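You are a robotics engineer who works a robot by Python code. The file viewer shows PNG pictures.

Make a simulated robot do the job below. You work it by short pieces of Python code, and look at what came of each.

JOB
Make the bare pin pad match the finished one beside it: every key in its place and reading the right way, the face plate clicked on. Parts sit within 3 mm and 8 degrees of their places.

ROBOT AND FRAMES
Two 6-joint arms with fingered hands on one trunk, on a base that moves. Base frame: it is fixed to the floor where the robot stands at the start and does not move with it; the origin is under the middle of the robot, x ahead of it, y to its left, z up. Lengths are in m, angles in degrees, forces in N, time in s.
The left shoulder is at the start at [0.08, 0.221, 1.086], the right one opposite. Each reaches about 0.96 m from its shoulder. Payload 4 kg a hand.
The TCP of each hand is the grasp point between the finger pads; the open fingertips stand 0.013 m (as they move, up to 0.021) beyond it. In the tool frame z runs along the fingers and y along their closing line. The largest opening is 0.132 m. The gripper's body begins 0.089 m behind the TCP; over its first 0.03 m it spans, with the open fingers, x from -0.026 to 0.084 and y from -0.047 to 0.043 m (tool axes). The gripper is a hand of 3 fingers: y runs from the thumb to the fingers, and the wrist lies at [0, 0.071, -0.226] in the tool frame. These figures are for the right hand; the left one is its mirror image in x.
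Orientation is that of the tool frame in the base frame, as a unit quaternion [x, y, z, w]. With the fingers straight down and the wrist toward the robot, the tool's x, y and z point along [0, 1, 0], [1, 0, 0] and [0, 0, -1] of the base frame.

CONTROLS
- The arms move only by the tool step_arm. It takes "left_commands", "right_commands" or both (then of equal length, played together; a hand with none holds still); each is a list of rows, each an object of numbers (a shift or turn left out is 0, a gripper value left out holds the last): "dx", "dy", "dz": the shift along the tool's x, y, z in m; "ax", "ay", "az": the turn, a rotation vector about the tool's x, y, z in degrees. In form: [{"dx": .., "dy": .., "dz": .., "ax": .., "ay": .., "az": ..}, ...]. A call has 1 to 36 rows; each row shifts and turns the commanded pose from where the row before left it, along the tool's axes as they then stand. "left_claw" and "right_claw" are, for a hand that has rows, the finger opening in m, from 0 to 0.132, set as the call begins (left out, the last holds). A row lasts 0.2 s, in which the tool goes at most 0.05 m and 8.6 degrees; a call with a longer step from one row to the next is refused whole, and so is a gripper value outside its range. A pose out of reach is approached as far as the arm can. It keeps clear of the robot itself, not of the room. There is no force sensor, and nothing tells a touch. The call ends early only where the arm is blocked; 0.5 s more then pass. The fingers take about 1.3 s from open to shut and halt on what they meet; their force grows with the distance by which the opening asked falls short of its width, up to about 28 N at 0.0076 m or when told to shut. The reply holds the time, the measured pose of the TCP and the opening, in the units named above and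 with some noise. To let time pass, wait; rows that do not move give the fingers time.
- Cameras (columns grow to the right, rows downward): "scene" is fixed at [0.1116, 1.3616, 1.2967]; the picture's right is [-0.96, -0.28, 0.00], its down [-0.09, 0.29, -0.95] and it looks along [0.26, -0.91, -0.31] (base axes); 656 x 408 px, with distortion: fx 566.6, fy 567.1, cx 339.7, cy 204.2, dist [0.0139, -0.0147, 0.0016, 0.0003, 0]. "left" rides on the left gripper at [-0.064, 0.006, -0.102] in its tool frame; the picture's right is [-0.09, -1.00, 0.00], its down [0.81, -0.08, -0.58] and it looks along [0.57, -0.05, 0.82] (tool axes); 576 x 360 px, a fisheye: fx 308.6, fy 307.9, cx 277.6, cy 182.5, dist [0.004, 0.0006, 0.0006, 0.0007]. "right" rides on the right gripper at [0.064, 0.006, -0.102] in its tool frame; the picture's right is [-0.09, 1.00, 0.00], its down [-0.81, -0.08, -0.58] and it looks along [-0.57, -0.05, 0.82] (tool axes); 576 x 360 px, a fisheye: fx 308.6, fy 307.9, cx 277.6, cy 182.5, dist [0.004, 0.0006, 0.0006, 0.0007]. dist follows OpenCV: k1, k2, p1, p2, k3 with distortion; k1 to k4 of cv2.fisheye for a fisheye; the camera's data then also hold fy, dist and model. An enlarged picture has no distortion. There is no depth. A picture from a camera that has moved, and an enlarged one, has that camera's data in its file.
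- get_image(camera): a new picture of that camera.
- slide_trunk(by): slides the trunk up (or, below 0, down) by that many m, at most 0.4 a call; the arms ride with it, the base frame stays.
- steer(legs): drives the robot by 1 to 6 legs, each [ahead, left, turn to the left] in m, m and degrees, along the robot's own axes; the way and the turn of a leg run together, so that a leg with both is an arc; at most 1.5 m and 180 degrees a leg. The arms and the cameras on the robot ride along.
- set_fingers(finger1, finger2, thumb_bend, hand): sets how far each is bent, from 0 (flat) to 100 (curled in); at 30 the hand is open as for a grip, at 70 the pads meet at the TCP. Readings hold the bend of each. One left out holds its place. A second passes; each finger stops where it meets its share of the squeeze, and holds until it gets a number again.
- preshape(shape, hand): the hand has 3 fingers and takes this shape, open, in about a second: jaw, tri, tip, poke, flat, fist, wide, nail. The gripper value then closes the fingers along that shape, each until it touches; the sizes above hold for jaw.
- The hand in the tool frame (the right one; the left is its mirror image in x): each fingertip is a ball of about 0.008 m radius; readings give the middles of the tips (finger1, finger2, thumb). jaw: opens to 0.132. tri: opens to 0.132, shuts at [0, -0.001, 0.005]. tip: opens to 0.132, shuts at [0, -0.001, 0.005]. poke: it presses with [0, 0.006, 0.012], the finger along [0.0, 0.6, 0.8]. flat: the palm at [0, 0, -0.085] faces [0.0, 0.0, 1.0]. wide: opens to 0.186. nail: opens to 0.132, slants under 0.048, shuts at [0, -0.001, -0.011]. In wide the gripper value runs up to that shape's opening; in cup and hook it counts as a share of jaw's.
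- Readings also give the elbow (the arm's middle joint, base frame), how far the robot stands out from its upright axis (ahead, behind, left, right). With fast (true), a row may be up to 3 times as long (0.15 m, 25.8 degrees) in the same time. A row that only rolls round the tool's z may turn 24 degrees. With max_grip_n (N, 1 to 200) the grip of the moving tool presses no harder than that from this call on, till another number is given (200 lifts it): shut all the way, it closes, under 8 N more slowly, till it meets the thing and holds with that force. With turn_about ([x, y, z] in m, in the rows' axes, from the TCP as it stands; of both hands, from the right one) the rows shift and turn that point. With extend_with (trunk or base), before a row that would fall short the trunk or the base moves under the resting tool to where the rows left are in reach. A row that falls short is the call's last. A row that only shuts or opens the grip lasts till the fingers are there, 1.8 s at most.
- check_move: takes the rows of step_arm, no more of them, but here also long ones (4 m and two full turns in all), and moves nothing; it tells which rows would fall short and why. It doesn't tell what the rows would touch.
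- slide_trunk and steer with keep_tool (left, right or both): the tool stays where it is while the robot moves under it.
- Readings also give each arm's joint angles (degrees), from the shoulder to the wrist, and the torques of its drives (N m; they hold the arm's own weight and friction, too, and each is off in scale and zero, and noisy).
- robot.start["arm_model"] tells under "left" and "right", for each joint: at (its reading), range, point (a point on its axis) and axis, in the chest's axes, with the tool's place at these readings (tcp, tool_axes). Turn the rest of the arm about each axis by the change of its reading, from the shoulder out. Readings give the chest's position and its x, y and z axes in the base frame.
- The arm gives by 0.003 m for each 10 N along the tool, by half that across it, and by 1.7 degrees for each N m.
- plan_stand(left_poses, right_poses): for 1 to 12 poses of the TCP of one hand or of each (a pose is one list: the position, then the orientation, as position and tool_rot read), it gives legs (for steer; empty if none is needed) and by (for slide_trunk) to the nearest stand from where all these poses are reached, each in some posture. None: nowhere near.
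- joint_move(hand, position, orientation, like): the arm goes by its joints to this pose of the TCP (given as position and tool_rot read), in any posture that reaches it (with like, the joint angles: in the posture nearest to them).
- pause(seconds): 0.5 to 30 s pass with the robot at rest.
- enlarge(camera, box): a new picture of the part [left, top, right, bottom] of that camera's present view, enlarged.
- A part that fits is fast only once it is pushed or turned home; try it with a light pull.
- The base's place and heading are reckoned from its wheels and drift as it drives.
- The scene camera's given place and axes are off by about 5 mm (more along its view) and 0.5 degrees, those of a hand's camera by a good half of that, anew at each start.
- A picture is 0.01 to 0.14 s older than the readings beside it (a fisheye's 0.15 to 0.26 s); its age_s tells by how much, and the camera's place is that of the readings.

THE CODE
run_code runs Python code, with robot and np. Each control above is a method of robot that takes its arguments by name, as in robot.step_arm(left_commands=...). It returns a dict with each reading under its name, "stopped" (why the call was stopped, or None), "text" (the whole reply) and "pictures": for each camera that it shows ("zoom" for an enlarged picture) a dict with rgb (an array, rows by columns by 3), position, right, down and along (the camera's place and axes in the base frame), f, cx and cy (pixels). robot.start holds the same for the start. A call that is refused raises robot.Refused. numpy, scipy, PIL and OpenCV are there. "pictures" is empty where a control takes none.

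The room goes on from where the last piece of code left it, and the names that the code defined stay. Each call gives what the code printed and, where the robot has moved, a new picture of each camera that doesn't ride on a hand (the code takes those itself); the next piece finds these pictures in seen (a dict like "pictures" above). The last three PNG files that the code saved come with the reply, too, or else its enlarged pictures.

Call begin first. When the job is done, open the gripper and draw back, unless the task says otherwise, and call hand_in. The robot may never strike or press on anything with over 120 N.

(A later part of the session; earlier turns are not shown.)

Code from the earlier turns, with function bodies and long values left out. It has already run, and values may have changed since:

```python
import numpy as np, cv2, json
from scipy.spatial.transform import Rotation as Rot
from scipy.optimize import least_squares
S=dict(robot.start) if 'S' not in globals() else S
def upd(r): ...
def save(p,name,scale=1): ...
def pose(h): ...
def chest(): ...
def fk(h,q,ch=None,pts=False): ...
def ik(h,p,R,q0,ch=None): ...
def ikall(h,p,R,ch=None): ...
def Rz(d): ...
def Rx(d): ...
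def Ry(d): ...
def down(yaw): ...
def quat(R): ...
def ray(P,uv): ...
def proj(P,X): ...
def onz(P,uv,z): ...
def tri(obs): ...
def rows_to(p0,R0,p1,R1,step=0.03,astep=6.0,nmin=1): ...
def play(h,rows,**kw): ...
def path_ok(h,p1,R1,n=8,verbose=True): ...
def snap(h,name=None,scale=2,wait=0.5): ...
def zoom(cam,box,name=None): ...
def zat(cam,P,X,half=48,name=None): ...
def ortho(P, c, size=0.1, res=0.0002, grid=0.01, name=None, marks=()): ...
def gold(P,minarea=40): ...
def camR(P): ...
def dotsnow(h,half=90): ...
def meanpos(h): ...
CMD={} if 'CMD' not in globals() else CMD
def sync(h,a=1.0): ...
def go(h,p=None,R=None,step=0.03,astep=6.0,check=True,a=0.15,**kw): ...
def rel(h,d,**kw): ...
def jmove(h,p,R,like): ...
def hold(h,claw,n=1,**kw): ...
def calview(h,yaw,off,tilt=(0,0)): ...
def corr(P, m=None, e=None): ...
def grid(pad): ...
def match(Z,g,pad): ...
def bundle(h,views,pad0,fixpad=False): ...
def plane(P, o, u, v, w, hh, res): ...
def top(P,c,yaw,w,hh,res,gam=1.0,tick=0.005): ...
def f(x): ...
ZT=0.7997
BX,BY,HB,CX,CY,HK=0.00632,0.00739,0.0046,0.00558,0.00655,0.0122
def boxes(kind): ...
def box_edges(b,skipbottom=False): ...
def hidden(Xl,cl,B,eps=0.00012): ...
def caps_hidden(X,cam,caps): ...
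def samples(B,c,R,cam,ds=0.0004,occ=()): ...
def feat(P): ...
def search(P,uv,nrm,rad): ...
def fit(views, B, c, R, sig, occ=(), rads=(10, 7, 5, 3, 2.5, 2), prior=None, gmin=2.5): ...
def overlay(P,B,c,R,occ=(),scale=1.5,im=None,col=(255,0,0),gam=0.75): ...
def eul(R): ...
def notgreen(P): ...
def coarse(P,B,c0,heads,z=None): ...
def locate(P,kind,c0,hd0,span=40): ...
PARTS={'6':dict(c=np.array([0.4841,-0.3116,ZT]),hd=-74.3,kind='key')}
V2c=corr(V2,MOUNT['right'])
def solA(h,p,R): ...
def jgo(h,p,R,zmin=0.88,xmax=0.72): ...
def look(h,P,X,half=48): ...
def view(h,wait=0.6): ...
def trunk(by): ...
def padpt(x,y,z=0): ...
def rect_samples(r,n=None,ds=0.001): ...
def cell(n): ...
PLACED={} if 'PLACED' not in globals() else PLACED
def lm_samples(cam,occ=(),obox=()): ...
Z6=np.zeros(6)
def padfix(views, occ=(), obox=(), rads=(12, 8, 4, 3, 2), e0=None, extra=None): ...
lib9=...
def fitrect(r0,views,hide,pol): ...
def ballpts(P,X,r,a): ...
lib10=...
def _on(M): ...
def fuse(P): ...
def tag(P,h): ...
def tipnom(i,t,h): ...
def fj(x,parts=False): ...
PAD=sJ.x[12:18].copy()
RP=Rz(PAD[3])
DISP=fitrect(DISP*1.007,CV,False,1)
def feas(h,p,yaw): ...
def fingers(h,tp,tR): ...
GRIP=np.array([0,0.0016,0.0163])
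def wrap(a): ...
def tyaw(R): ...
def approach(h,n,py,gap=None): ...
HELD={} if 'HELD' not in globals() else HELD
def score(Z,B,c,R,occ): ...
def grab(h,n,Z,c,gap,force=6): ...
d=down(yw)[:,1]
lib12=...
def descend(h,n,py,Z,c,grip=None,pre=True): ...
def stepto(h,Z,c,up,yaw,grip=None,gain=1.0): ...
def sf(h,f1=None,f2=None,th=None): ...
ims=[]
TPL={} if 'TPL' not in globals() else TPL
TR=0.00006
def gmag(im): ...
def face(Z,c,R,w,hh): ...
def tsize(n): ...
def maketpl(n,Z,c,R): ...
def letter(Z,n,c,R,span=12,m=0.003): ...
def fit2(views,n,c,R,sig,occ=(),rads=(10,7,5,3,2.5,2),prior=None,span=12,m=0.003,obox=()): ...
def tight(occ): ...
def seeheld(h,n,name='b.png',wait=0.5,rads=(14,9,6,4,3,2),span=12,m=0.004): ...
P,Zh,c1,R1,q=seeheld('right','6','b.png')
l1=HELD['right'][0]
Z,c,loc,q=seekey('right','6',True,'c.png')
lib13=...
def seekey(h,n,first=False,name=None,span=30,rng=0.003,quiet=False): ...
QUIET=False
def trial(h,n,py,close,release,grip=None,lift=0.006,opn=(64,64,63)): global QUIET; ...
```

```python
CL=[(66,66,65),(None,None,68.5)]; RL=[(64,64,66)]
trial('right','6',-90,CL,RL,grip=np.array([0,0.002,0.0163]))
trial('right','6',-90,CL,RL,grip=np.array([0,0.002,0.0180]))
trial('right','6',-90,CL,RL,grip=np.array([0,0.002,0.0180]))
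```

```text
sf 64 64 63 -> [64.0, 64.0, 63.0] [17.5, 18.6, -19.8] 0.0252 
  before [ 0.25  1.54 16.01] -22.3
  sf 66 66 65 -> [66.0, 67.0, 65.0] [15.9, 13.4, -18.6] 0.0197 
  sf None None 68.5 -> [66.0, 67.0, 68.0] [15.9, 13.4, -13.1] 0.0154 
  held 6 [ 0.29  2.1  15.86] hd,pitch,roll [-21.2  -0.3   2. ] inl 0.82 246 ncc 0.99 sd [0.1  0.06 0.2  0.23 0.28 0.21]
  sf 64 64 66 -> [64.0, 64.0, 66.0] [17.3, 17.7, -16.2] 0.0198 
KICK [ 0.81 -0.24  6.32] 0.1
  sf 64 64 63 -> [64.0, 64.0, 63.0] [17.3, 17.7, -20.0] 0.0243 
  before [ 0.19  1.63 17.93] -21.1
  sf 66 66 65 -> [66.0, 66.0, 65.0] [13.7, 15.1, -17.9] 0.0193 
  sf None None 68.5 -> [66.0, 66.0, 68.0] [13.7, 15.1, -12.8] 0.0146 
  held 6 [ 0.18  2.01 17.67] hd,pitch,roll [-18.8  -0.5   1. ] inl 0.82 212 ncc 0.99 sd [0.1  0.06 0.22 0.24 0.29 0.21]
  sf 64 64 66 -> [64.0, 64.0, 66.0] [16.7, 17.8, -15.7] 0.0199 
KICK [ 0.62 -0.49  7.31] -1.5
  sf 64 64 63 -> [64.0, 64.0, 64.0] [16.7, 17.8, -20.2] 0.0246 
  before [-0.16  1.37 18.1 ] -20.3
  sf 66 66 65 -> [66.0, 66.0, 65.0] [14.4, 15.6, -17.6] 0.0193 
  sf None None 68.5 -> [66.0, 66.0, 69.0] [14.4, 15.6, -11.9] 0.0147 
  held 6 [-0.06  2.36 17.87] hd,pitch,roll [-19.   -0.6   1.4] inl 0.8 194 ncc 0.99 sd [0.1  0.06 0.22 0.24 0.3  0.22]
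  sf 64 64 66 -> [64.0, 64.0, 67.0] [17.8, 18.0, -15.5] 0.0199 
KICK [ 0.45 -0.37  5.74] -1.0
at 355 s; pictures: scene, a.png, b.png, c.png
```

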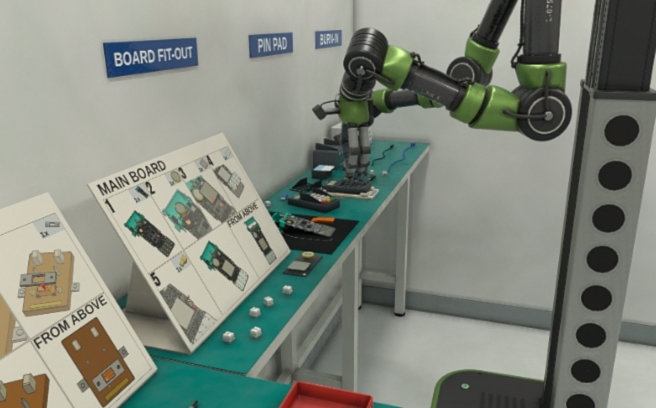

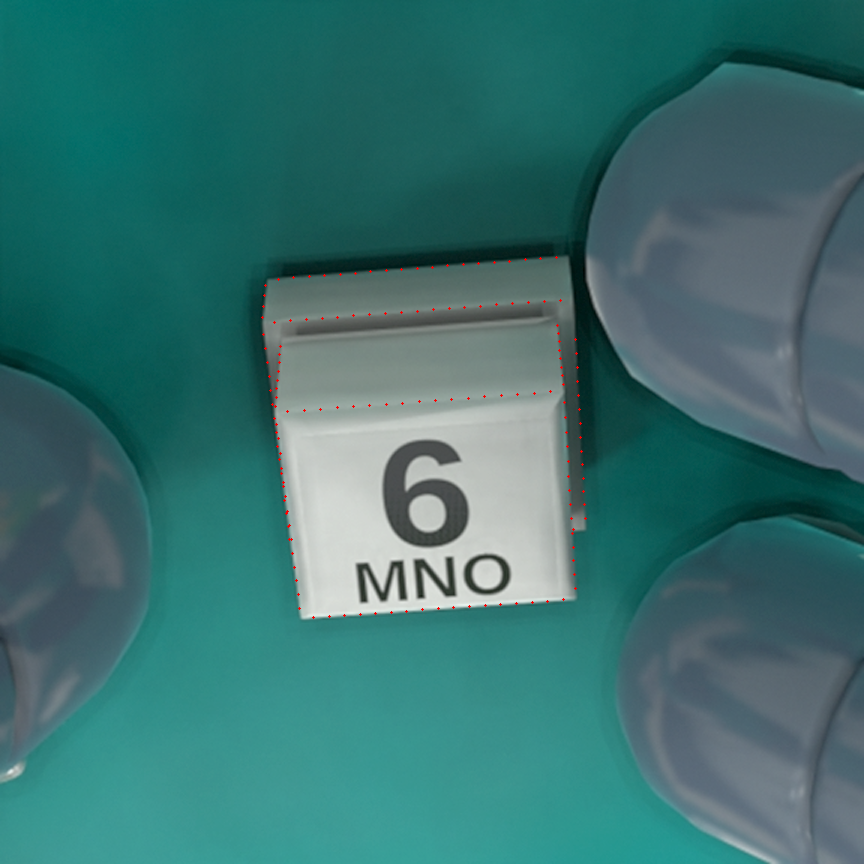

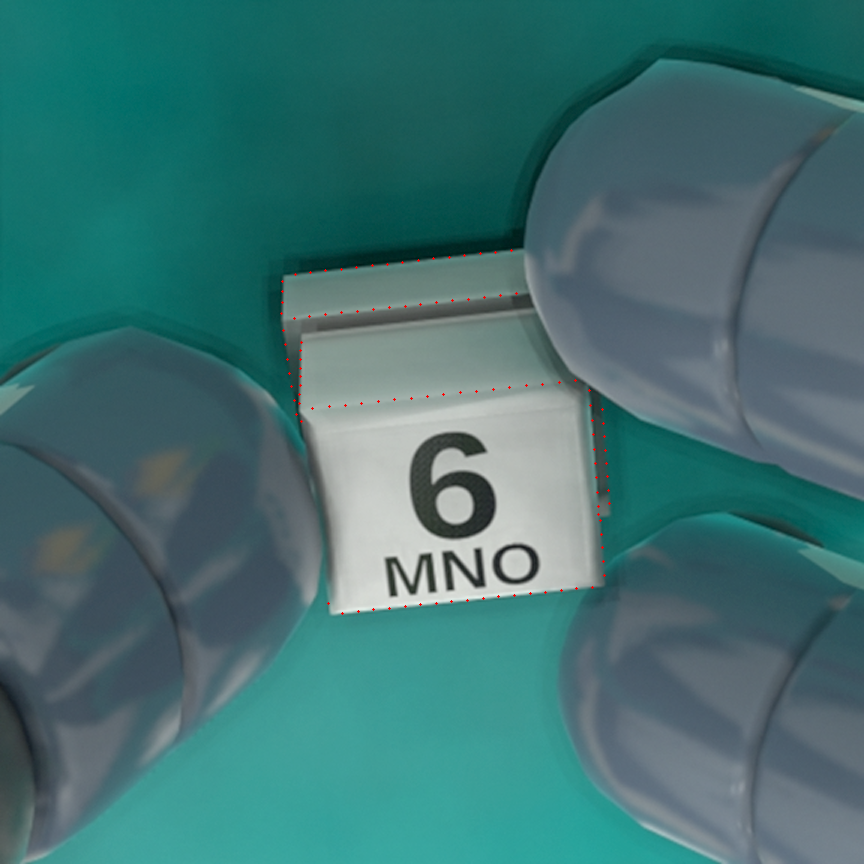

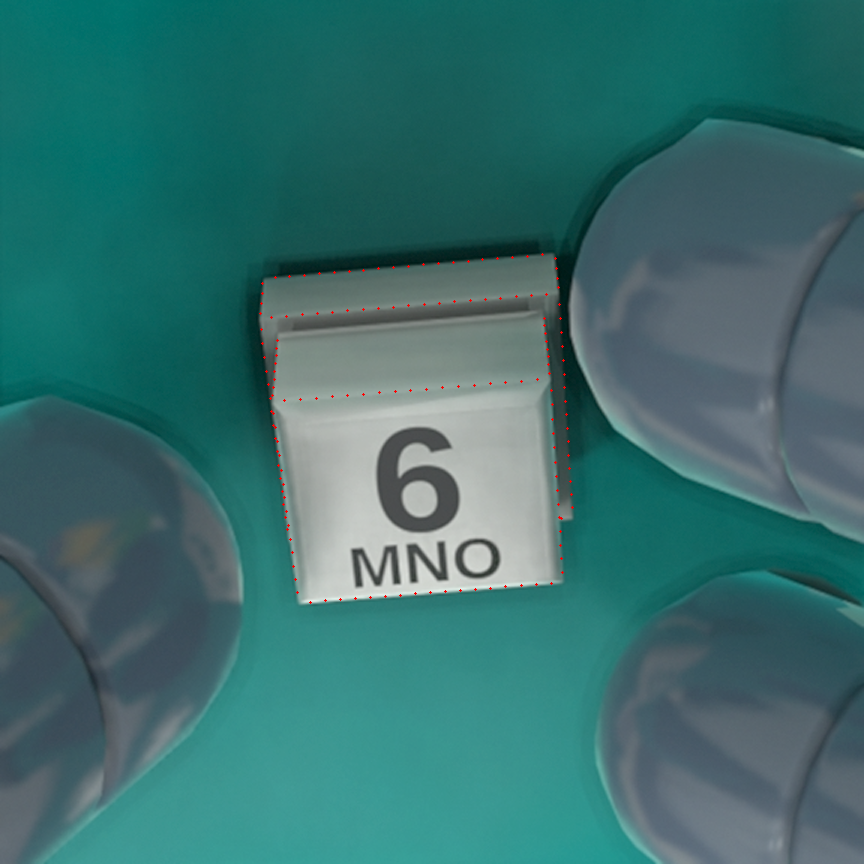

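```python
lib14=r'''
GRIPH=np.array([0,0.002,0.0180])
def pick(h,n,py,grip=GRIPH,opn=(64,64,63),close=((66,66,65),(None,None,68.5)),pre=False):
    global QUIET
    QUIET=True
    try:
        sf(h,*opn); Z,c,loc,q=seekey(h,n,True); assert q['inl']>0.5
        Z,c=descend(h,n,py,Z,c,grip,pre=pre)
    finally: QUIET=False
    maketpl(n,Z,c,Rz(PARTS[n]['hd']))
    HELD[h]=(Z['tR'].T@(c-Z['tp']),Z['tR'].T@Rz(PARTS[n]['hd'])); l0=HELD[h][0]; print('  before',np.round(l0*1e3,2),round(PARTS[n]['hd'],1))
    for b in close: sf(h,*b)
    rel(h,[0,0,0.005],step=0.002)
    P,Zh,c1,R1,q=seeheld(h,n,'b.png')
    assert q['inl']>0.5 and q['ncc']>0.6 and abs(HELD[h][0][2]-l0[2])<0.0015,'not held?'
def padviews(h,P,X):
    V=[look(h,P,X,105)]
    for L,half in ((padpt(0.062,0,0.0065),85),(padpt(-0.065,0,-0.0136),70)):
        u,v=proj(P,L)[0]
        if -20<v<380 and 0<u<576: V.append(look(h,P,L,half))
    return V
def inpad(c,R): return RP.T@(c-PAD[:3]),RP.T@R
def measure(h,n,name='a.png',wait=0.6):
    P,Z,c,R,q=seeheld_q(h,n,wait); B=boxes(PARTS[n]['kind'])
    V=padviews(h,P,c); occ=fingers(h,Z['tp'],Z['tR'])
    e,qp=padfix(V,occ,[(B,c,R)]); Q=corr(Z,Z6,e); cl,Rl=HELD[h]; c=Q['tp']+Q['tR']@cl; R=Q['tR']@Rl
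    lp,Rp=inpad(c,R); d=lp-cell(n)
    if name:
        Q0=corr(V[0],Z6,e); im=overlay(Q0,B,c,R,tight(occ),gam=0.6); XS,_,_=lm_samples(np.array(Q0['position']),occ,[(B,c,R)])
        for u,v in (proj(Q0,XS)+0.5)*1.5-0.5: cv2.circle(im,(int(round(u)),int(round(v))),1,(0,255,255),-1)
        save(im,name)
    print('  %s off cell'%n,np.round(d*1e3,2),'ypr',np.round(eul(Rp),1),'| key',np.round(cl*1e3,1),q['inl'],q['ncc'],'| pad',qp['inl'],qp['n'],qp['sd'],np.round(e[:3]*1e3,1))
    assert q['inl']>0.45 and q['ncc']>0.5 and qp['inl']>0.45 and qp['n']>40
    return Q,c,R,d,eul(Rp)
def seeheld_q(h,n,wait):
    import io,contextlib
    with contextlib.redirect_stdout(io.StringIO()): return seeheld(h,n,'b.png',wait,rads=(8,6,4,3,2),span=4,m=0.002)
def hover(h,n,up=0.022,**kw):
    cl,Rl=HELD[h]; R=RP@Rl.T; return PAD[:3]+RP@(cell(n)+[0,0,up])-R@cl,R
def servo(h,n,up,comp=(0,0,0),tol=0.0003,tolz=0.0005,tola=0.8,its=10,m=None,tilt=True):
    # comp: offset of the aim in tool x,y (m) and heading (deg)
    for it in range(its+1):
        if m is None: m=measure(h,n)
        Q,c,R,d,ypr=m; off=Q['tR']@np.array([comp[0],comp[1],0]); off[2]=0
        tgt=PAD[:3]+RP@(cell(n)+[0,0,up])+off; err=tgt-c
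        dR=RP@Rz(comp[2])@R.T if tilt else Rz(comp[2]-ypr[0]); rv=Rot.from_matrix(dR).as_rotvec()
        if (np.abs(RP.T@err)[:2].max()<tol and abs(err[2])<tolz and abs(comp[2]-ypr[0])<tola) or it==its: return m,it<its
        if Q['tp'][2]-CMD[h][0][2]>0.0035: raise RuntimeError('hand does not sink')
        g=1.0 if np.linalg.norm(err)>0.002 else 0.75
        rv=np.where(np.abs(np.degrees(rv))>[1.0,1.0,0.3],rv*g,0); dR=Rot.from_rotvec(rv).as_matrix()
        dp=g*err+(c-Q['tp'])-dR@(c-Q['tp'])
        go(h,CMD[h][0]+dp,dR@CMD[h][1],step=0.004,a=0,check=False); m=None
def seated(h,n,name='c.png',wait=0.6,half=48):
    P=view(h,wait); c0=PAD[:3]+RP@cell(n); B=boxes(PARTS[n]['kind']); PLACED.setdefault(n,None)
    V=padviews(h,P,c0); occ=fingers(h,P['tp'],P['tR']); e,qp=padfix(V,occ)
    Z=corr(look(h,P,c0+[0,0,0.012],48 if PARTS[n]['kind']=='key' else 84),Z6,e)
    c,R,ncc=letter(Z,n,c0,RP,8,0.003); lp,Rp=inpad(c,R)
    if name: save((255*(Z['rgb']/255.)**0.7),name,1.5)
    print('  %s top face as if seated: off'%n,np.round((lp-cell(n))[:2]*1e3,2),'yaw %.1f'%eul(Rp)[0],'ncc %.2f'%ncc,'| pad',qp['inl'],qp['n'])
    return Z
'''
open('lib14.py','w').write(lib14); exec(lib14)
pick('right','6',-90)
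upd(robot.pause(seconds=8)); _=seeheld('right','6')
rel('right',[0,0,0.045],step=0.01)
p,R=hover('right','6',0.04); go('right',p,R,step=0.015,astep=4)
p,R=hover('right','6',0.02); go('right',p,R,step=0.01)
m=measure('right','6')
```

```text
sf 64 64 63 -> [64.0, 64.0, 62.0] [17.6, 18.0, -20.8] 0.0252 
  before [ 0.11  1.67 18.16] -19.9
  sf 66 66 65 -> [66.0, 66.0, 65.0] [15.6, 15.4, -16.8] 0.0189 
  sf None None 68.5 -> [66.0, 66.0, 69.0] [15.6, 15.4, -13.0] 0.0147 
  held 6 [ 0.05  2.3  18.  ] hd,pitch,roll [-17.6  -1.1   0.1] inl 0.78 235 ncc 0.99 sd [0.1  0.06 0.21 0.24 0.29 0.21]
  held 6 [ 0.06  2.3  17.98] hd,pitch,roll [-17.5  -1.1   0.1] inl 0.8 235 ncc 0.99 sd [0.1  0.06 0.21 0.24 0.29 0.21]
  6 off cell [-0.62  1.36 20.17] ypr [ 0.1 -0.3  0.3] | key [ 0.1  2.2 18. ] 0.81 0.98 | pad 0.67 519 [0.04 0.07 0.1 ] [-0.   0.2  0.1]
at 375 s; pictures: scene, b.png, a.png
```

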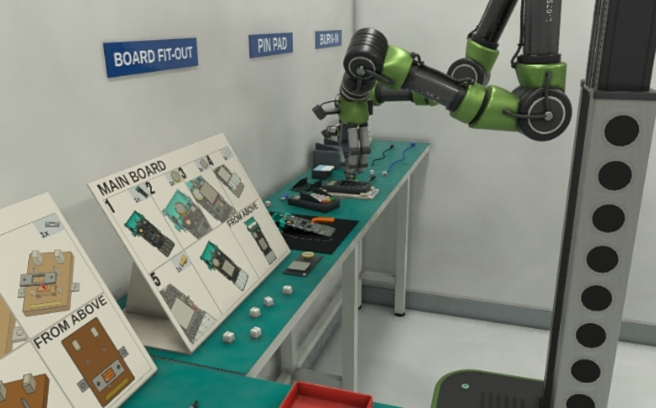

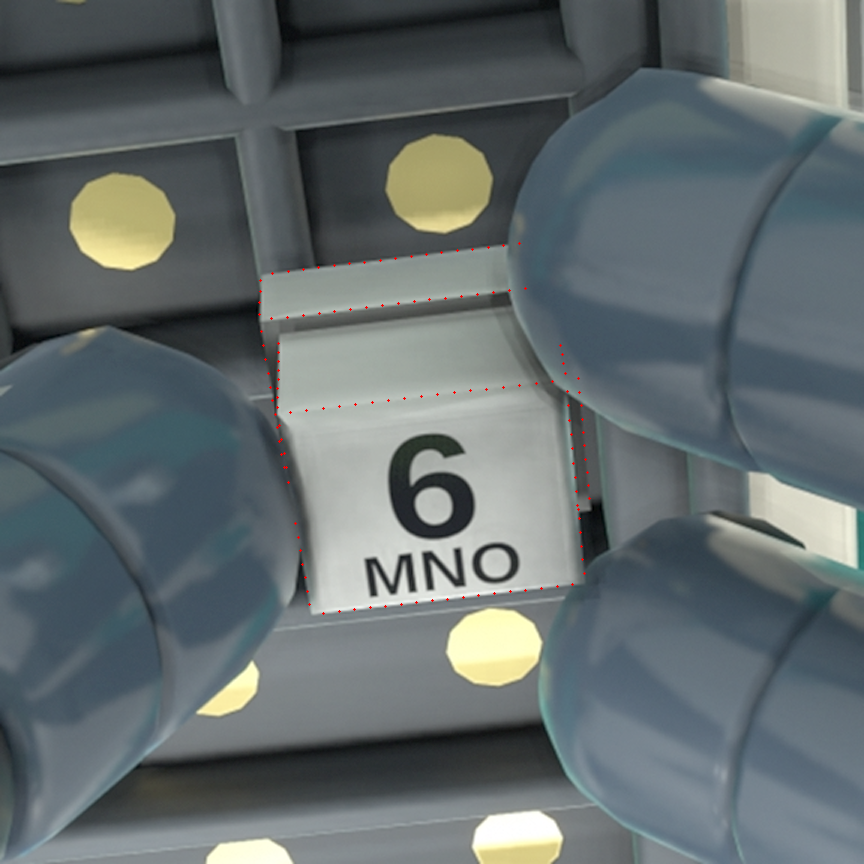

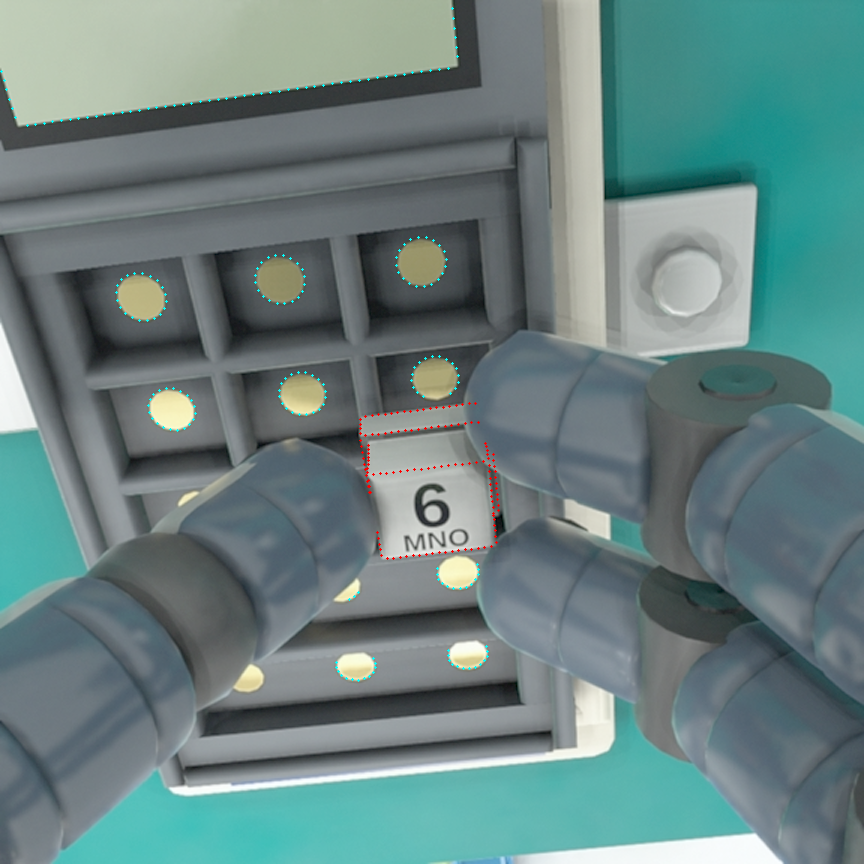

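```python
COMP={'right':(-0.0003,0.0002,0.5),'left':(0,0.0002,0)}
m,ok=servo('right','6',0.011,COMP['right'],tol=0.0008,tolz=0.001,m=m)
m,ok=servo('right','6',0.0075,COMP['right'],m=m); print(ok)
```

```text
6 off cell [-0.51 -0.18 10.78] ypr [ 0.1 -0.5  0.2] | key [ 0.1  2.2 18. ] 0.81 0.98 | pad 0.66 507 [0.03 0.06 0.09] [ 0.5 -0.4  0.6]
  6 off cell [-0.45 -0.45  8.03] ypr [ 0.6 -0.3  0.1] | key [ 0.2  2.3 17.9] 0.76 0.98 | pad 0.65 499 [0.03 0.05 0.09] [ 0.2 -0.8  0.9]
  6 off cell [-0.92  0.06  7.2 ] ypr [ 0.8 -0.5  0. ] | key [ 0.1  2.3 18. ] 0.82 0.98 | pad 0.66 496 [0.02 0.05 0.09] [-0.  -0.3  0.3]
  6 off cell [0.04 0.06 7.46] ypr [ 0.4 -0.5  0.3] | key [ 0.2  2.2 18. ] 0.8 0.98 | pad 0.66 493 [0.03 0.05 0.09] [0.2 0.6 0.7]
  6 off cell [ 0.06 -0.27  6.75] ypr [ 0.5 -0.5  0.2] | key [ 0.2  2.2 18. ] 0.77 0.98 | pad 0.69 490 [0.02 0.05 0.09] [0.4 0.9 0.5]
  6 off cell [-0.02 -0.57  7.98] ypr [ 0.5 -0.4  0.3] | key [ 0.2  2.2 17.9] 0.77 0.98 | pad 0.67 489 [0.03 0.05 0.09] [0.8 0.7 0.2]
  6 off cell [ 0.03 -0.56  8.  ] ypr [ 0.4 -0.4  0.3] | key [ 0.2  2.2 17.9] 0.77 0.98 | pad 0.66 491 [0.03 0.05 0.09] [0.8 0.7 0.2]
  6 off cell [ 0.01 -0.57  8.  ] ypr [ 0.4 -0.4  0.3] | key [ 0.2  2.2 17.9] 0.76 0.98 | pad 0.66 491 [0.03 0.05 0.09] [0.8 0.7 0.2]
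  6 off cell [-0.32 -0.17  6.64] ypr [ 0.5 -0.4  0.2] | key [ 0.2  2.2 17.9] 0.76 0.98 | pad 0.66 491 [0.03 0.05 0.09] [0.1 0.6 0.5]
  6 off cell [0.1  0.2  7.79] ypr [ 0.8 -0.5 -0. ] | key [ 0.2  2.3 17.9] 0.75 0.98 | pad 0.66 499 [0.03 0.05 0.09] [-0.1 -0.1  0.1]
  6 off cell [0.04 0.2  7.7 ] ypr [ 0.4 -0.5  0.3] | key [ 0.2  2.2 18. ] 0.8 0.98 | pad 0.65 498 [0.03 0.05 0.09] [-0.1 -0.1 -0. ]
False
at 386 s; pictures: scene, b.png, a.png
```

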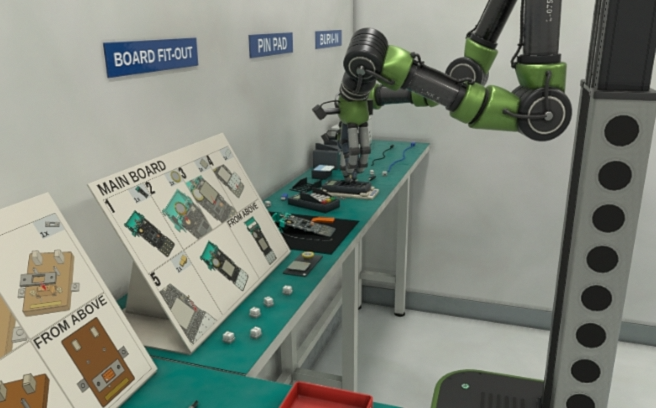

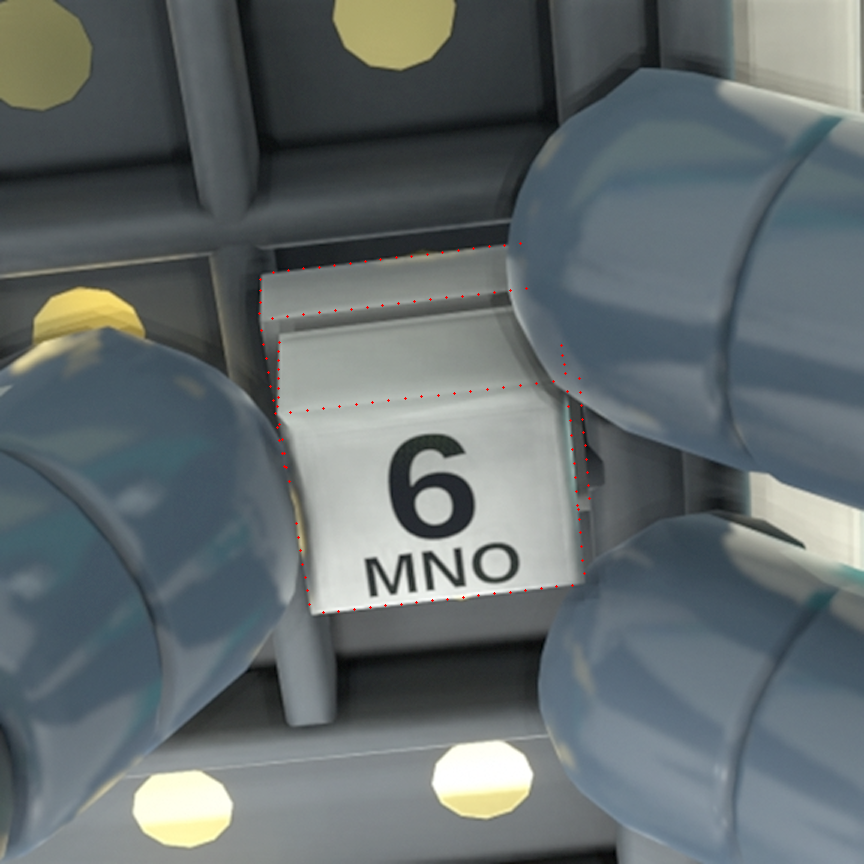

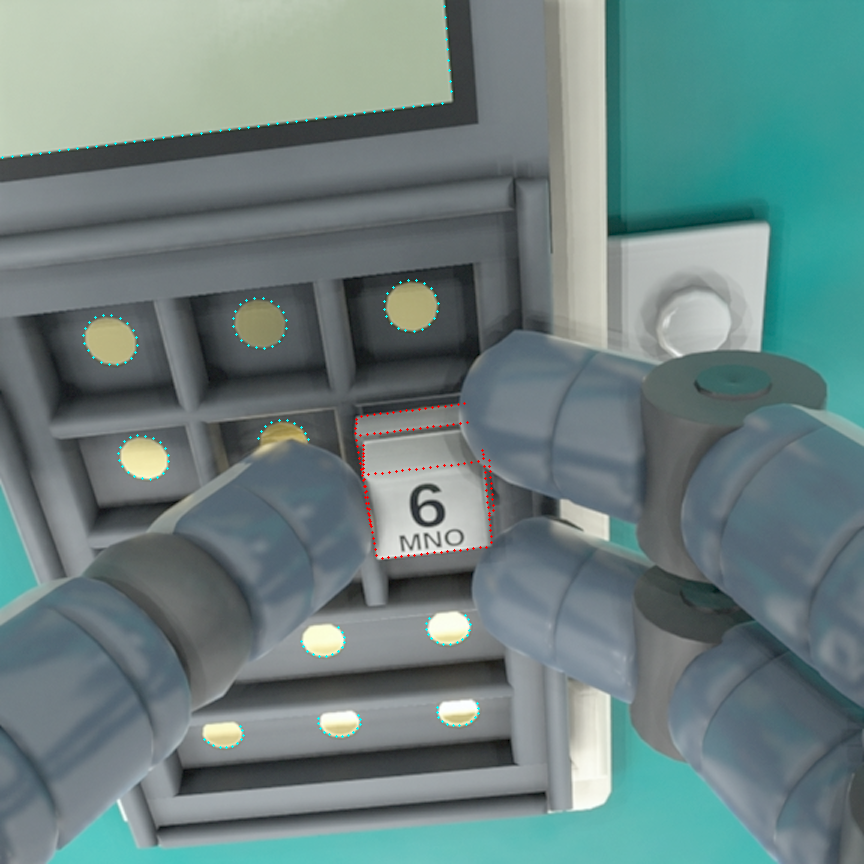

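```python
m,ok=servo('right','6',0.0073,COMP['right'],tol=0.00027,tolz=0.0009,its=16,m=m); print(ok)
if ok:
    sf('right',64,64,66); Zs=seated('right','6')
```

```text
6 off cell [-0.89 -0.52  6.97] ypr [ 0.9 -0.4 -0. ] | key [ 0.2  2.3 17.9] 0.77 0.98 | pad 0.66 495 [0.03 0.05 0.09] [ 0.2 -0.2  0.7]
  6 off cell [-0.34  0.52  7.17] ypr [ 0.4 -0.5  0.3] | key [ 0.2  2.2 18. ] 0.81 0.98 | pad 0.66 495 [0.02 0.05 0.09] [-0.2  0.3  0.1]
  6 off cell [-0.36  0.16  7.41] ypr [ 0.7 -0.5  0.1] | key [ 0.2  2.3 18. ] 0.8 0.98 | pad 0.68 492 [0.02 0.05 0.09] [-0.2  0.4  0.1]
  6 off cell [-0.2  -1.35  7.85] ypr [ 0.5 -0.4  0.3] | key [ 0.2  2.2 18. ] 0.79 0.98 | pad 0.67 495 [0.03 0.05 0.09] [ 1.   0.2 -0.8]
  6 off cell [-0.56 -0.7   8.13] ypr [ 0.5 -0.4  0.4] | key [ 0.2  2.2 17.9] 0.79 0.98 | pad 0.66 506 [0.03 0.05 0.09] [ 0.9 -0.1 -0.5]
  6 off cell [0.1  0.17 7.43] ypr [ 0.8 -0.5 -0.1] | key [ 0.2  2.3 17.9] 0.76 0.98 | pad 0.67 495 [0.03 0.05 0.09] [0.1 0.1 0.3]
  6 off cell [-0.95 -0.4   7.61] ypr [-0.  -0.3  0.2] | key [ 0.2  2.2 18. ] 0.8 0.98 | pad 0.68 503 [0.03 0.05 0.09] [ 1.   0.4 -0.3]
  6 off cell [-0.08  0.7   6.84] ypr [ 0.4 -0.9  0.5] | key [ 0.2  2.2 18. ] 0.78 0.98 | pad 0.67 499 [0.02 0.05 0.09] [-0.1 -0.   0.2]
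  6 off cell [-0.14  0.26  6.08] ypr [ 0.7 -1.   0.2] | key [ 0.2  2.2 18. ] 0.81 0.98 | pad 0.67 493 [0.02 0.05 0.09] [ 0.5  0.7 -0.2]
  6 off cell [-0.21 -0.02  7.27] ypr [ 0.4 -0.9  0.5] | key [ 0.2  2.2 18. ] 0.77 0.98 | pad 0.68 496 [0.03 0.05 0.09] [0.4 0.  0.6]
True
  sf 64 64 66 -> [64.0, 64.0, 67.0] [18.1, 18.2, -16.0] 0.0205 
  6 top face as if seated: off [-0.77  0.23] yaw 0.8 ncc 0.98 | pad 0.66 529
at 399 s; pictures: scene, b.png, a.png, c.png
```

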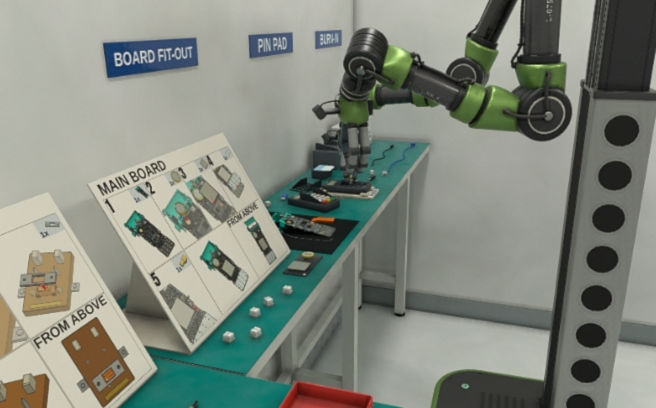

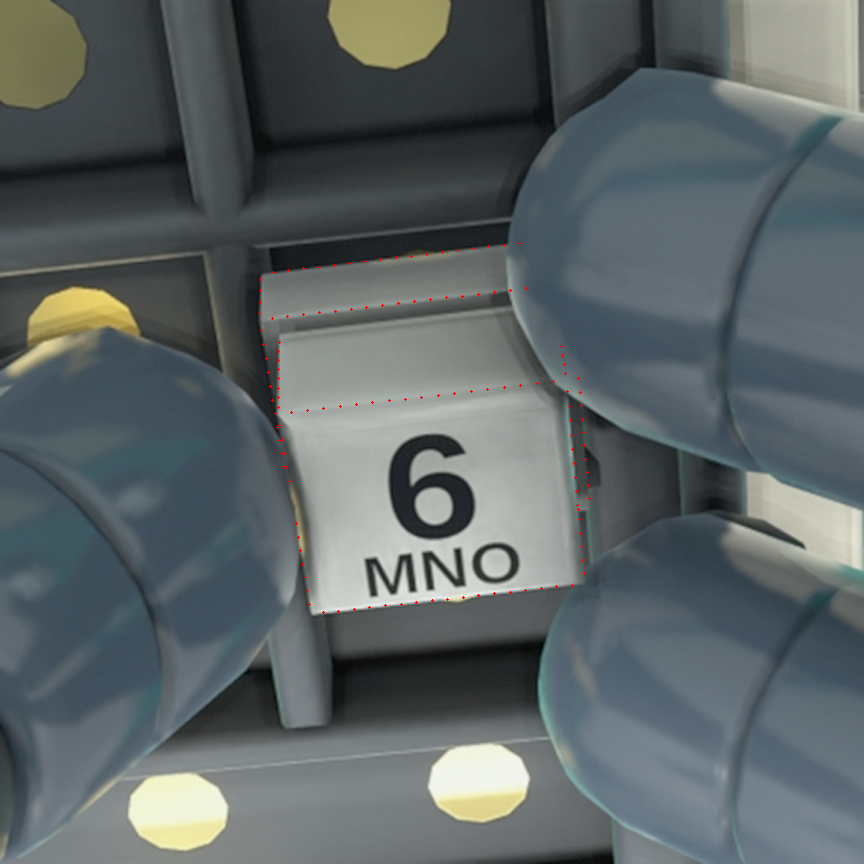

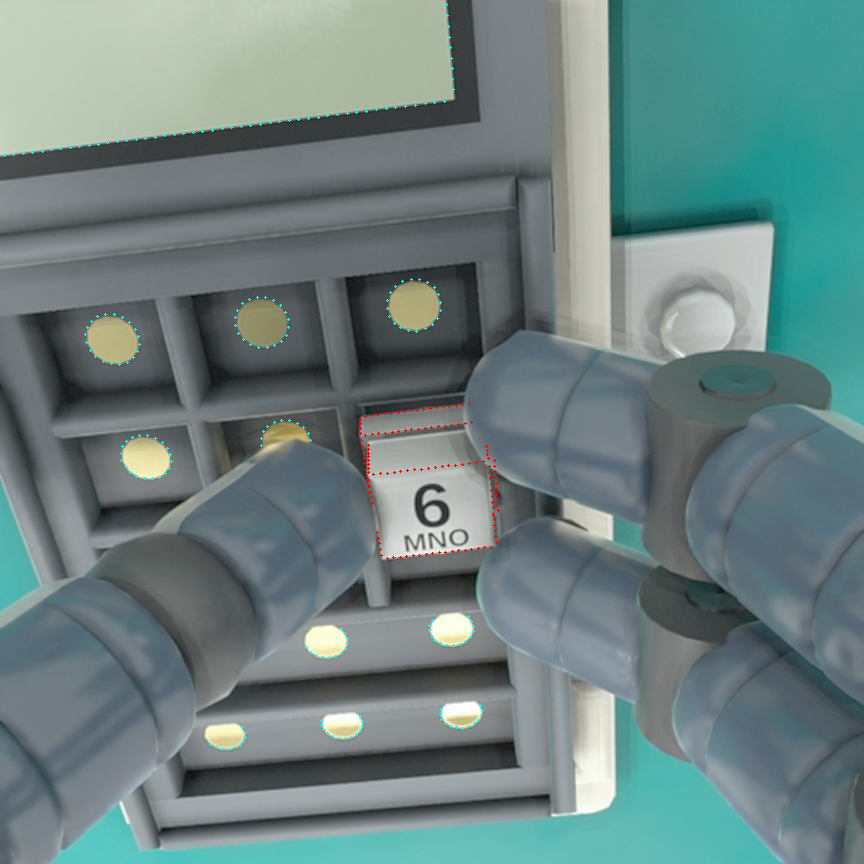

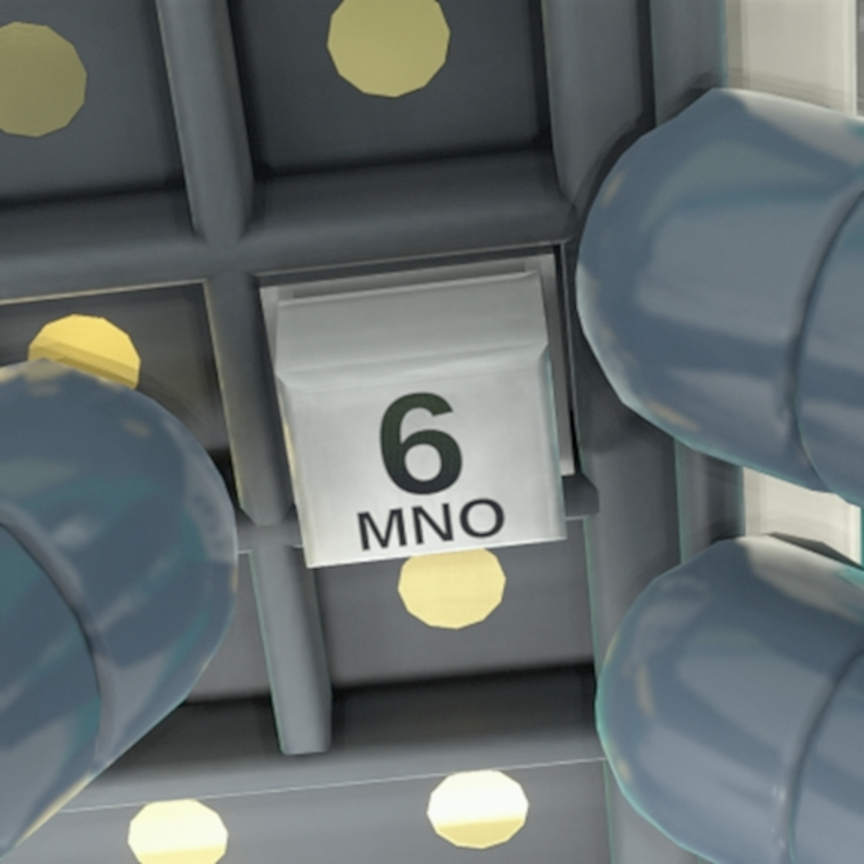

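```python
lib14+=r'''
def fixed_zoom(h,X,half=48,wait=0.6):
    P=view(h,wait); V=padviews(h,P,PAD[:3]); e,qp=padfix(V,fingers(h,P['tp'],P['tR'])); return corr(look(h,P,X,half),Z6,e),qp
def height(n,Zs):
    obs=[]; c0=PAD[:3]+RP@cell(n); yaws=[]
    for Z in Zs:
        c,R,ncc=letter(Z,n,c0,RP,6,0.003); obs.append((Z,proj(Z,c+[0,0,HK+0.0002])[0])); yaws.append((round(eul(RP.T@R)[0],1),round(ncc,2)))
    X,res=tri(obs); print('  %s top middle off seat'%n,np.round((RP.T@(X-c0)-[0,0,HK+0.0002])*1e3,2),res,yaws); return X
'''
open('lib14.py','w').write(lib14); exec(lib14)
rel('right',[0,0,0.03],step=0.01)
c6=PAD[:3]+RP@cell('6')+[0,0,0.012]
go('right',c6+[-0.005,0,0.055],down(-160),right_claw=0.07)
Z2,qp=fixed_zoom('right',c6); print(qp); save(Z2,'a.png',1.5)
height('6',[Zs,Z2])
```

```text
{'inl': 0.83, 'n': 736, 'sd': array([0.11, 0.12, 0.11])}
  6 top middle off seat [0.38 0.15 1.95] [[0.1, -0.1], [0.0, 0.1]] [(np.float64(0.8), 0.98), (np.float64(0.5), 0.95)]
at 404 s; pictures: scene, a.png
```

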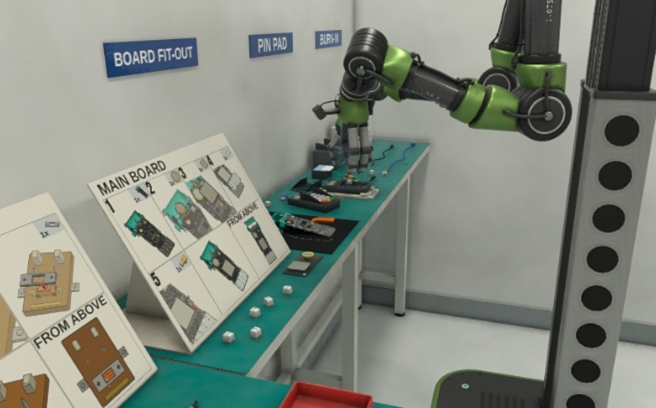

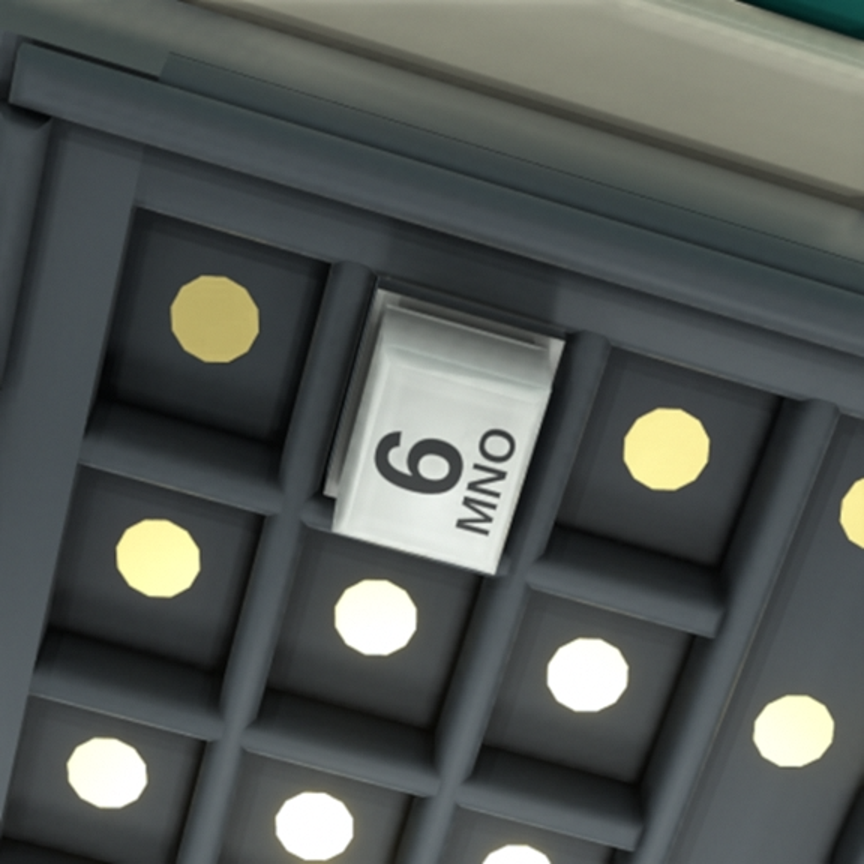

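```python
cc,RR,q=fit2([Zs,Z2],'6',PAD[:3]+RP@(cell('6')+[0.0003,0,0.002]),RP,np.array([.002,.002,.002,5,5,5]),occ=tight(fingers('right',Zs['tp'],Zs['tR']))*0,rads=(4,3,2,2),span=2,m=0.001); print(inpad(cc,RR)[0]-cell('6'),eul(RP.T@RR),q)
FP=onz(V2c,[(540/2,295/2)],0.83)[0]; print(FP)
FV=[]
go('right',[0.53,-0.2,0.92],down(-130))
for yaw,off in ((-110,(0,0,0.085)),(-110,(-0.05,0,0.085))):
    R=down(yaw); go('right',FP+[0.02,0,0]-R@np.array(off),R); P=view('right'); FV.append(look('right',P,FP+[0.02,0,0],125)); save(FV[-1],'k%d.png'%len(FV),1.8)
```

```text
[-0.0002  0.      0.0011] [ 0.9469  0.5736 -0.8412] {'inl': 0.53, 'n': 528, 'ncc': 0.95, 'sd': array([0.0329, 0.0412, 0.0676, 0.2334, 0.2374, 0.1879])}
[ 0.5849 -0.0708  0.83  ]
at 410 s; pictures: scene, k1.png, k2.png
```

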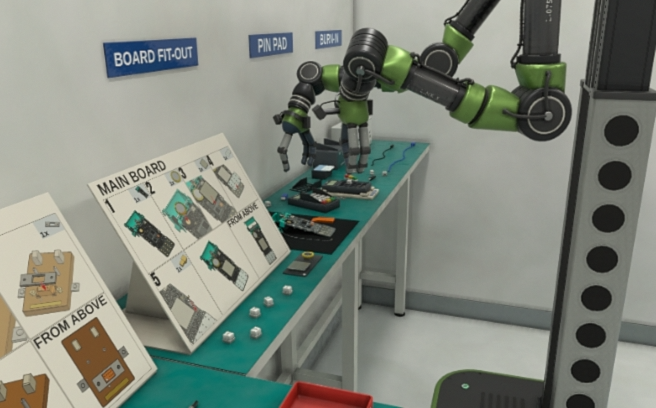

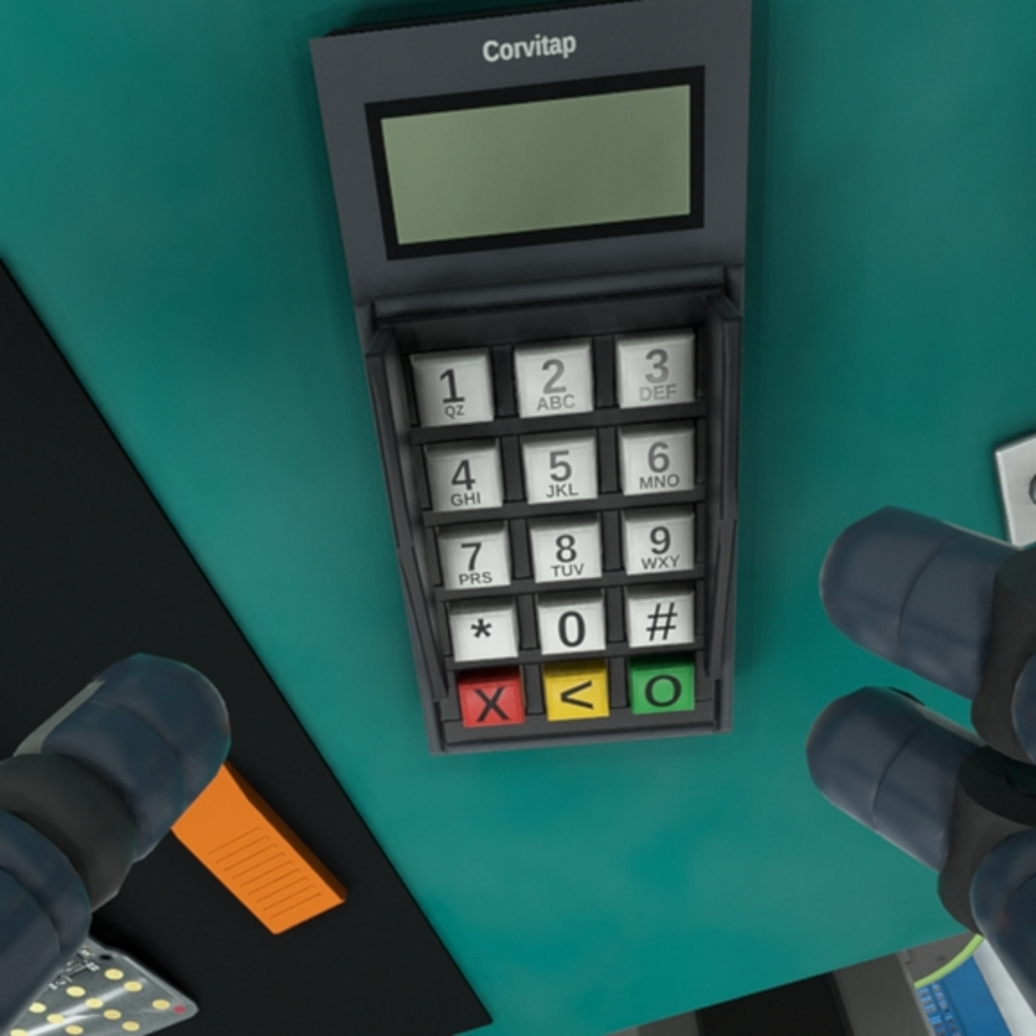

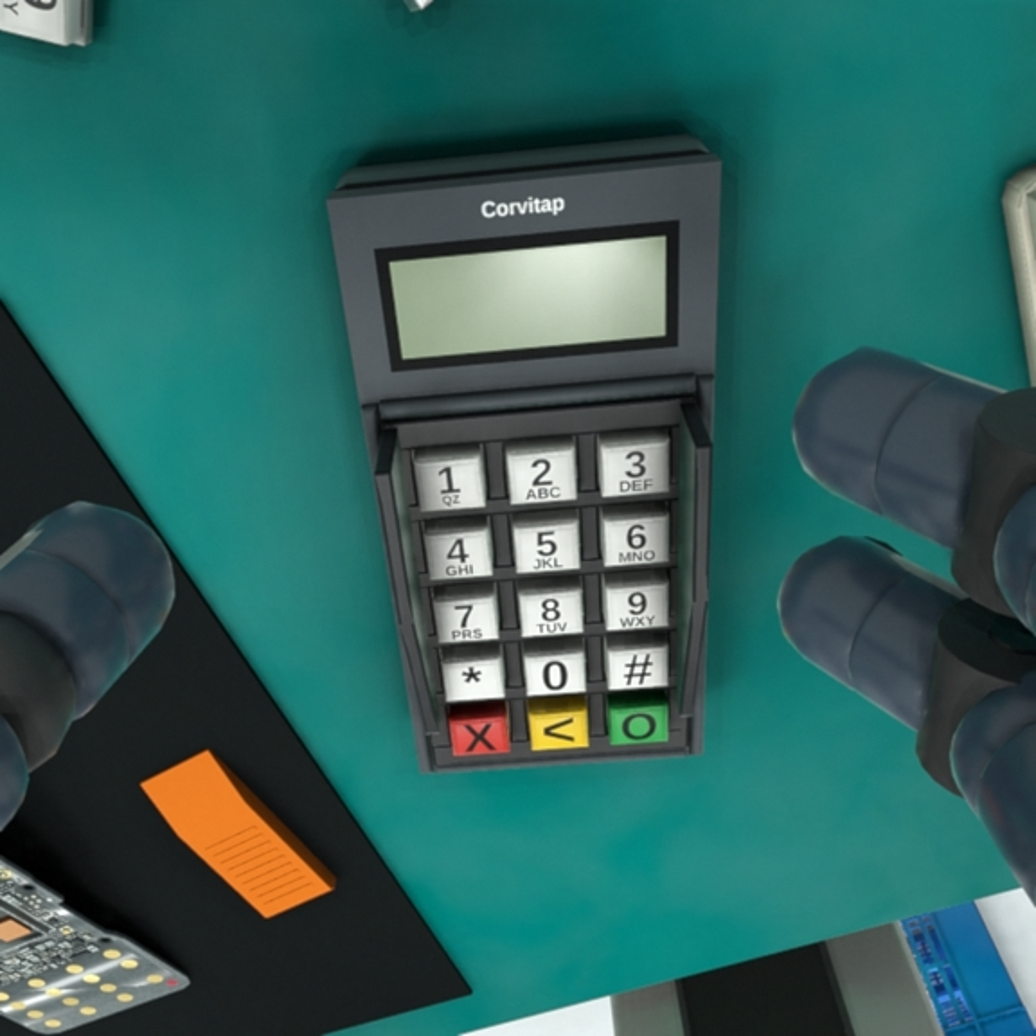

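```python
def px(u,v,s=1.8): return ((u+0.5)/s-0.5,(v+0.5)/s-0.5)
D1=[px(381,119),px(690,85),px(690,213),px(399,244)]; D2=[px(388,262),px(667,236),px(666,336),px(402,360)]
DL=np.array([[DISP[1],DISP[3],DISP[4]],[DISP[1],DISP[2],DISP[4]],[DISP[0],DISP[2],DISP[4]],[DISP[0],DISP[3],DISP[4]]])
def f(x):
    R=Rz(x[3]); return np.r_[(proj(FV[0],x[:3]+DL@R.T)-D1).ravel(),(proj(FV[1],x[:3]+x[4:7]+DL@R.T)-D2).ravel(),x[4:7]/0.002]
s=least_squares(f,np.r_[FP,-20,0,0,0],x_scale='jac'); print(s.x,s.fun.round(1))
FC=s.x[:3]; FR=Rz(s.x[3]); F2=corr(FV[1],Z6,np.r_[-s.x[4:7],0,0,0]); obs=[]
for Z in (FV[0],F2):
    c,R,ncc=letter(Z,'6',FC+FR@(cell('6')+[0,0,0.002]),FR,4,0.003); obs.append((Z,proj(Z,c+[0,0,HK+0.0002])[0])); print(ncc,FR.T@(c-FC)-cell('6'))
X,res=tri(obs); print(FR.T@(X-FC)-cell('6')-[0,0,HK+0.0002],res)
print('wing tops',[FR.T@(tri([(FV[0],px(*a)),(F2,px(*b))])[0]-FC) for a,b in (((367,356),(376,472)),((740,318),(712,447)),((396,547),(397,625)),((737,520),(708,602)))])
```

```text
[  0.5838  -0.0711   0.814  -19.4368   0.0004  -0.0002   0.0005] [ 0.1 -0.1 -0.1 -0.4  0.   0.4  0.   0.1  0.3  0.  -0.3 -0.1  0.1  0.2 -0.1 -0.1  0.2 -0.1  0.2]
0.7677907943725586 [0.0005 0.     0.002 ]
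0.6620876789093018 [0.0008 0.0001 0.002 ]
[ 0.     -0.0001  0.0007] [[-0.0, 0.0], [0.0, -0.0]]
wing tops [array([0.0422, 0.03  , 0.0257]), array([ 0.0429, -0.0296,  0.0283]), array([0.0102, 0.0302, 0.0279]), array([ 0.0088, -0.0302,  0.0261])]
at 410 s; pictures: none, as the robot has not moved
```

```python
lib9=lib9.replace("(1-j)*PY,-0.0002])","(1-j)*PY,0.0007])"); open('lib9.py','w').write(lib9); exec(lib9); exec(lib10)
lib14+=r'''
def approach(h,n,py,up=0.04,gap=None):
    v=PARTS[n]; gap=gap or (0.026 if v['kind']=='key' else 0.062)
    R=down(v['hd']+py); go(h,v['c']-R@GRIP+[0,0,up],R,step=0.02,**{h+'_claw':gap})
    Z,c,loc,q=seekey(h,n,True,'a.png'); assert q['inl']>0.55
    stepto(h,Z,c,0.018,v['hd']+py); Z,c,loc,q=seekey(h,n,False,'a.png'); assert q['inl']>0.55
    stepto(h,Z,c,0.006,v['hd']+py); Z,c,loc,q=seekey(h,n,False,'a.png'); assert q['inl']>0.55
    return Z,c
def place(h,n,up,rel_=(64,64,66),comp=None,tol=0.00027,tola=0.8,its=20):
    comp=COMP[h] if comp is None else comp
    p,R=hover(h,n,0.022); go(h,p,R,step=0.01)
    m,ok=servo(h,n,up+0.004,comp,tol=0.0009,tolz=0.0012,tola=1.5)
    m,ok=servo(h,n,up,comp,tol=tol,tolz=0.0008,its=its,m=m,tola=tola)
    if not ok: print('not converged'); return None
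    sf(h,*rel_); return seated(h,n)
'''
open('lib14.py','w').write(lib14); exec(lib14)
go('right',[0.50,-0.25,0.95],down(-110),right_claw=0.026)
go('right',[0.47,-0.36,0.95],down(-120))
jgo('right',[0.48,-0.40,0.94],down(100),zmin=0.88,xmax=0.66)
go('right',[0.517,-0.451,0.89],down(109))
Z,c=approach('right','7',-90)
```

```text
jgo [  16.    3.    0.   98.  -36.  -83. -117.] lo [ 0.4549 -0.4526  0.9212] hi [ 0.6138 -0.3348  0.9892]
  7 at [ 0.52   -0.452   0.7989] hd -160.1 in tool [-3.14  0.81 55.06] rel yaw -90.6 inl 0.92 279
  7 at [ 0.5209 -0.4504  0.7994] hd -160.1 in tool [ 0.84  2.03 34.97] rel yaw -89.7 inl 0.96 279
  7 at [ 0.5199 -0.4511  0.7985] hd -160.1 in tool [-0.29  0.73 21.18] rel yaw -90.2 inl 0.96 279
at 424 s; pictures: scene, a.png
```

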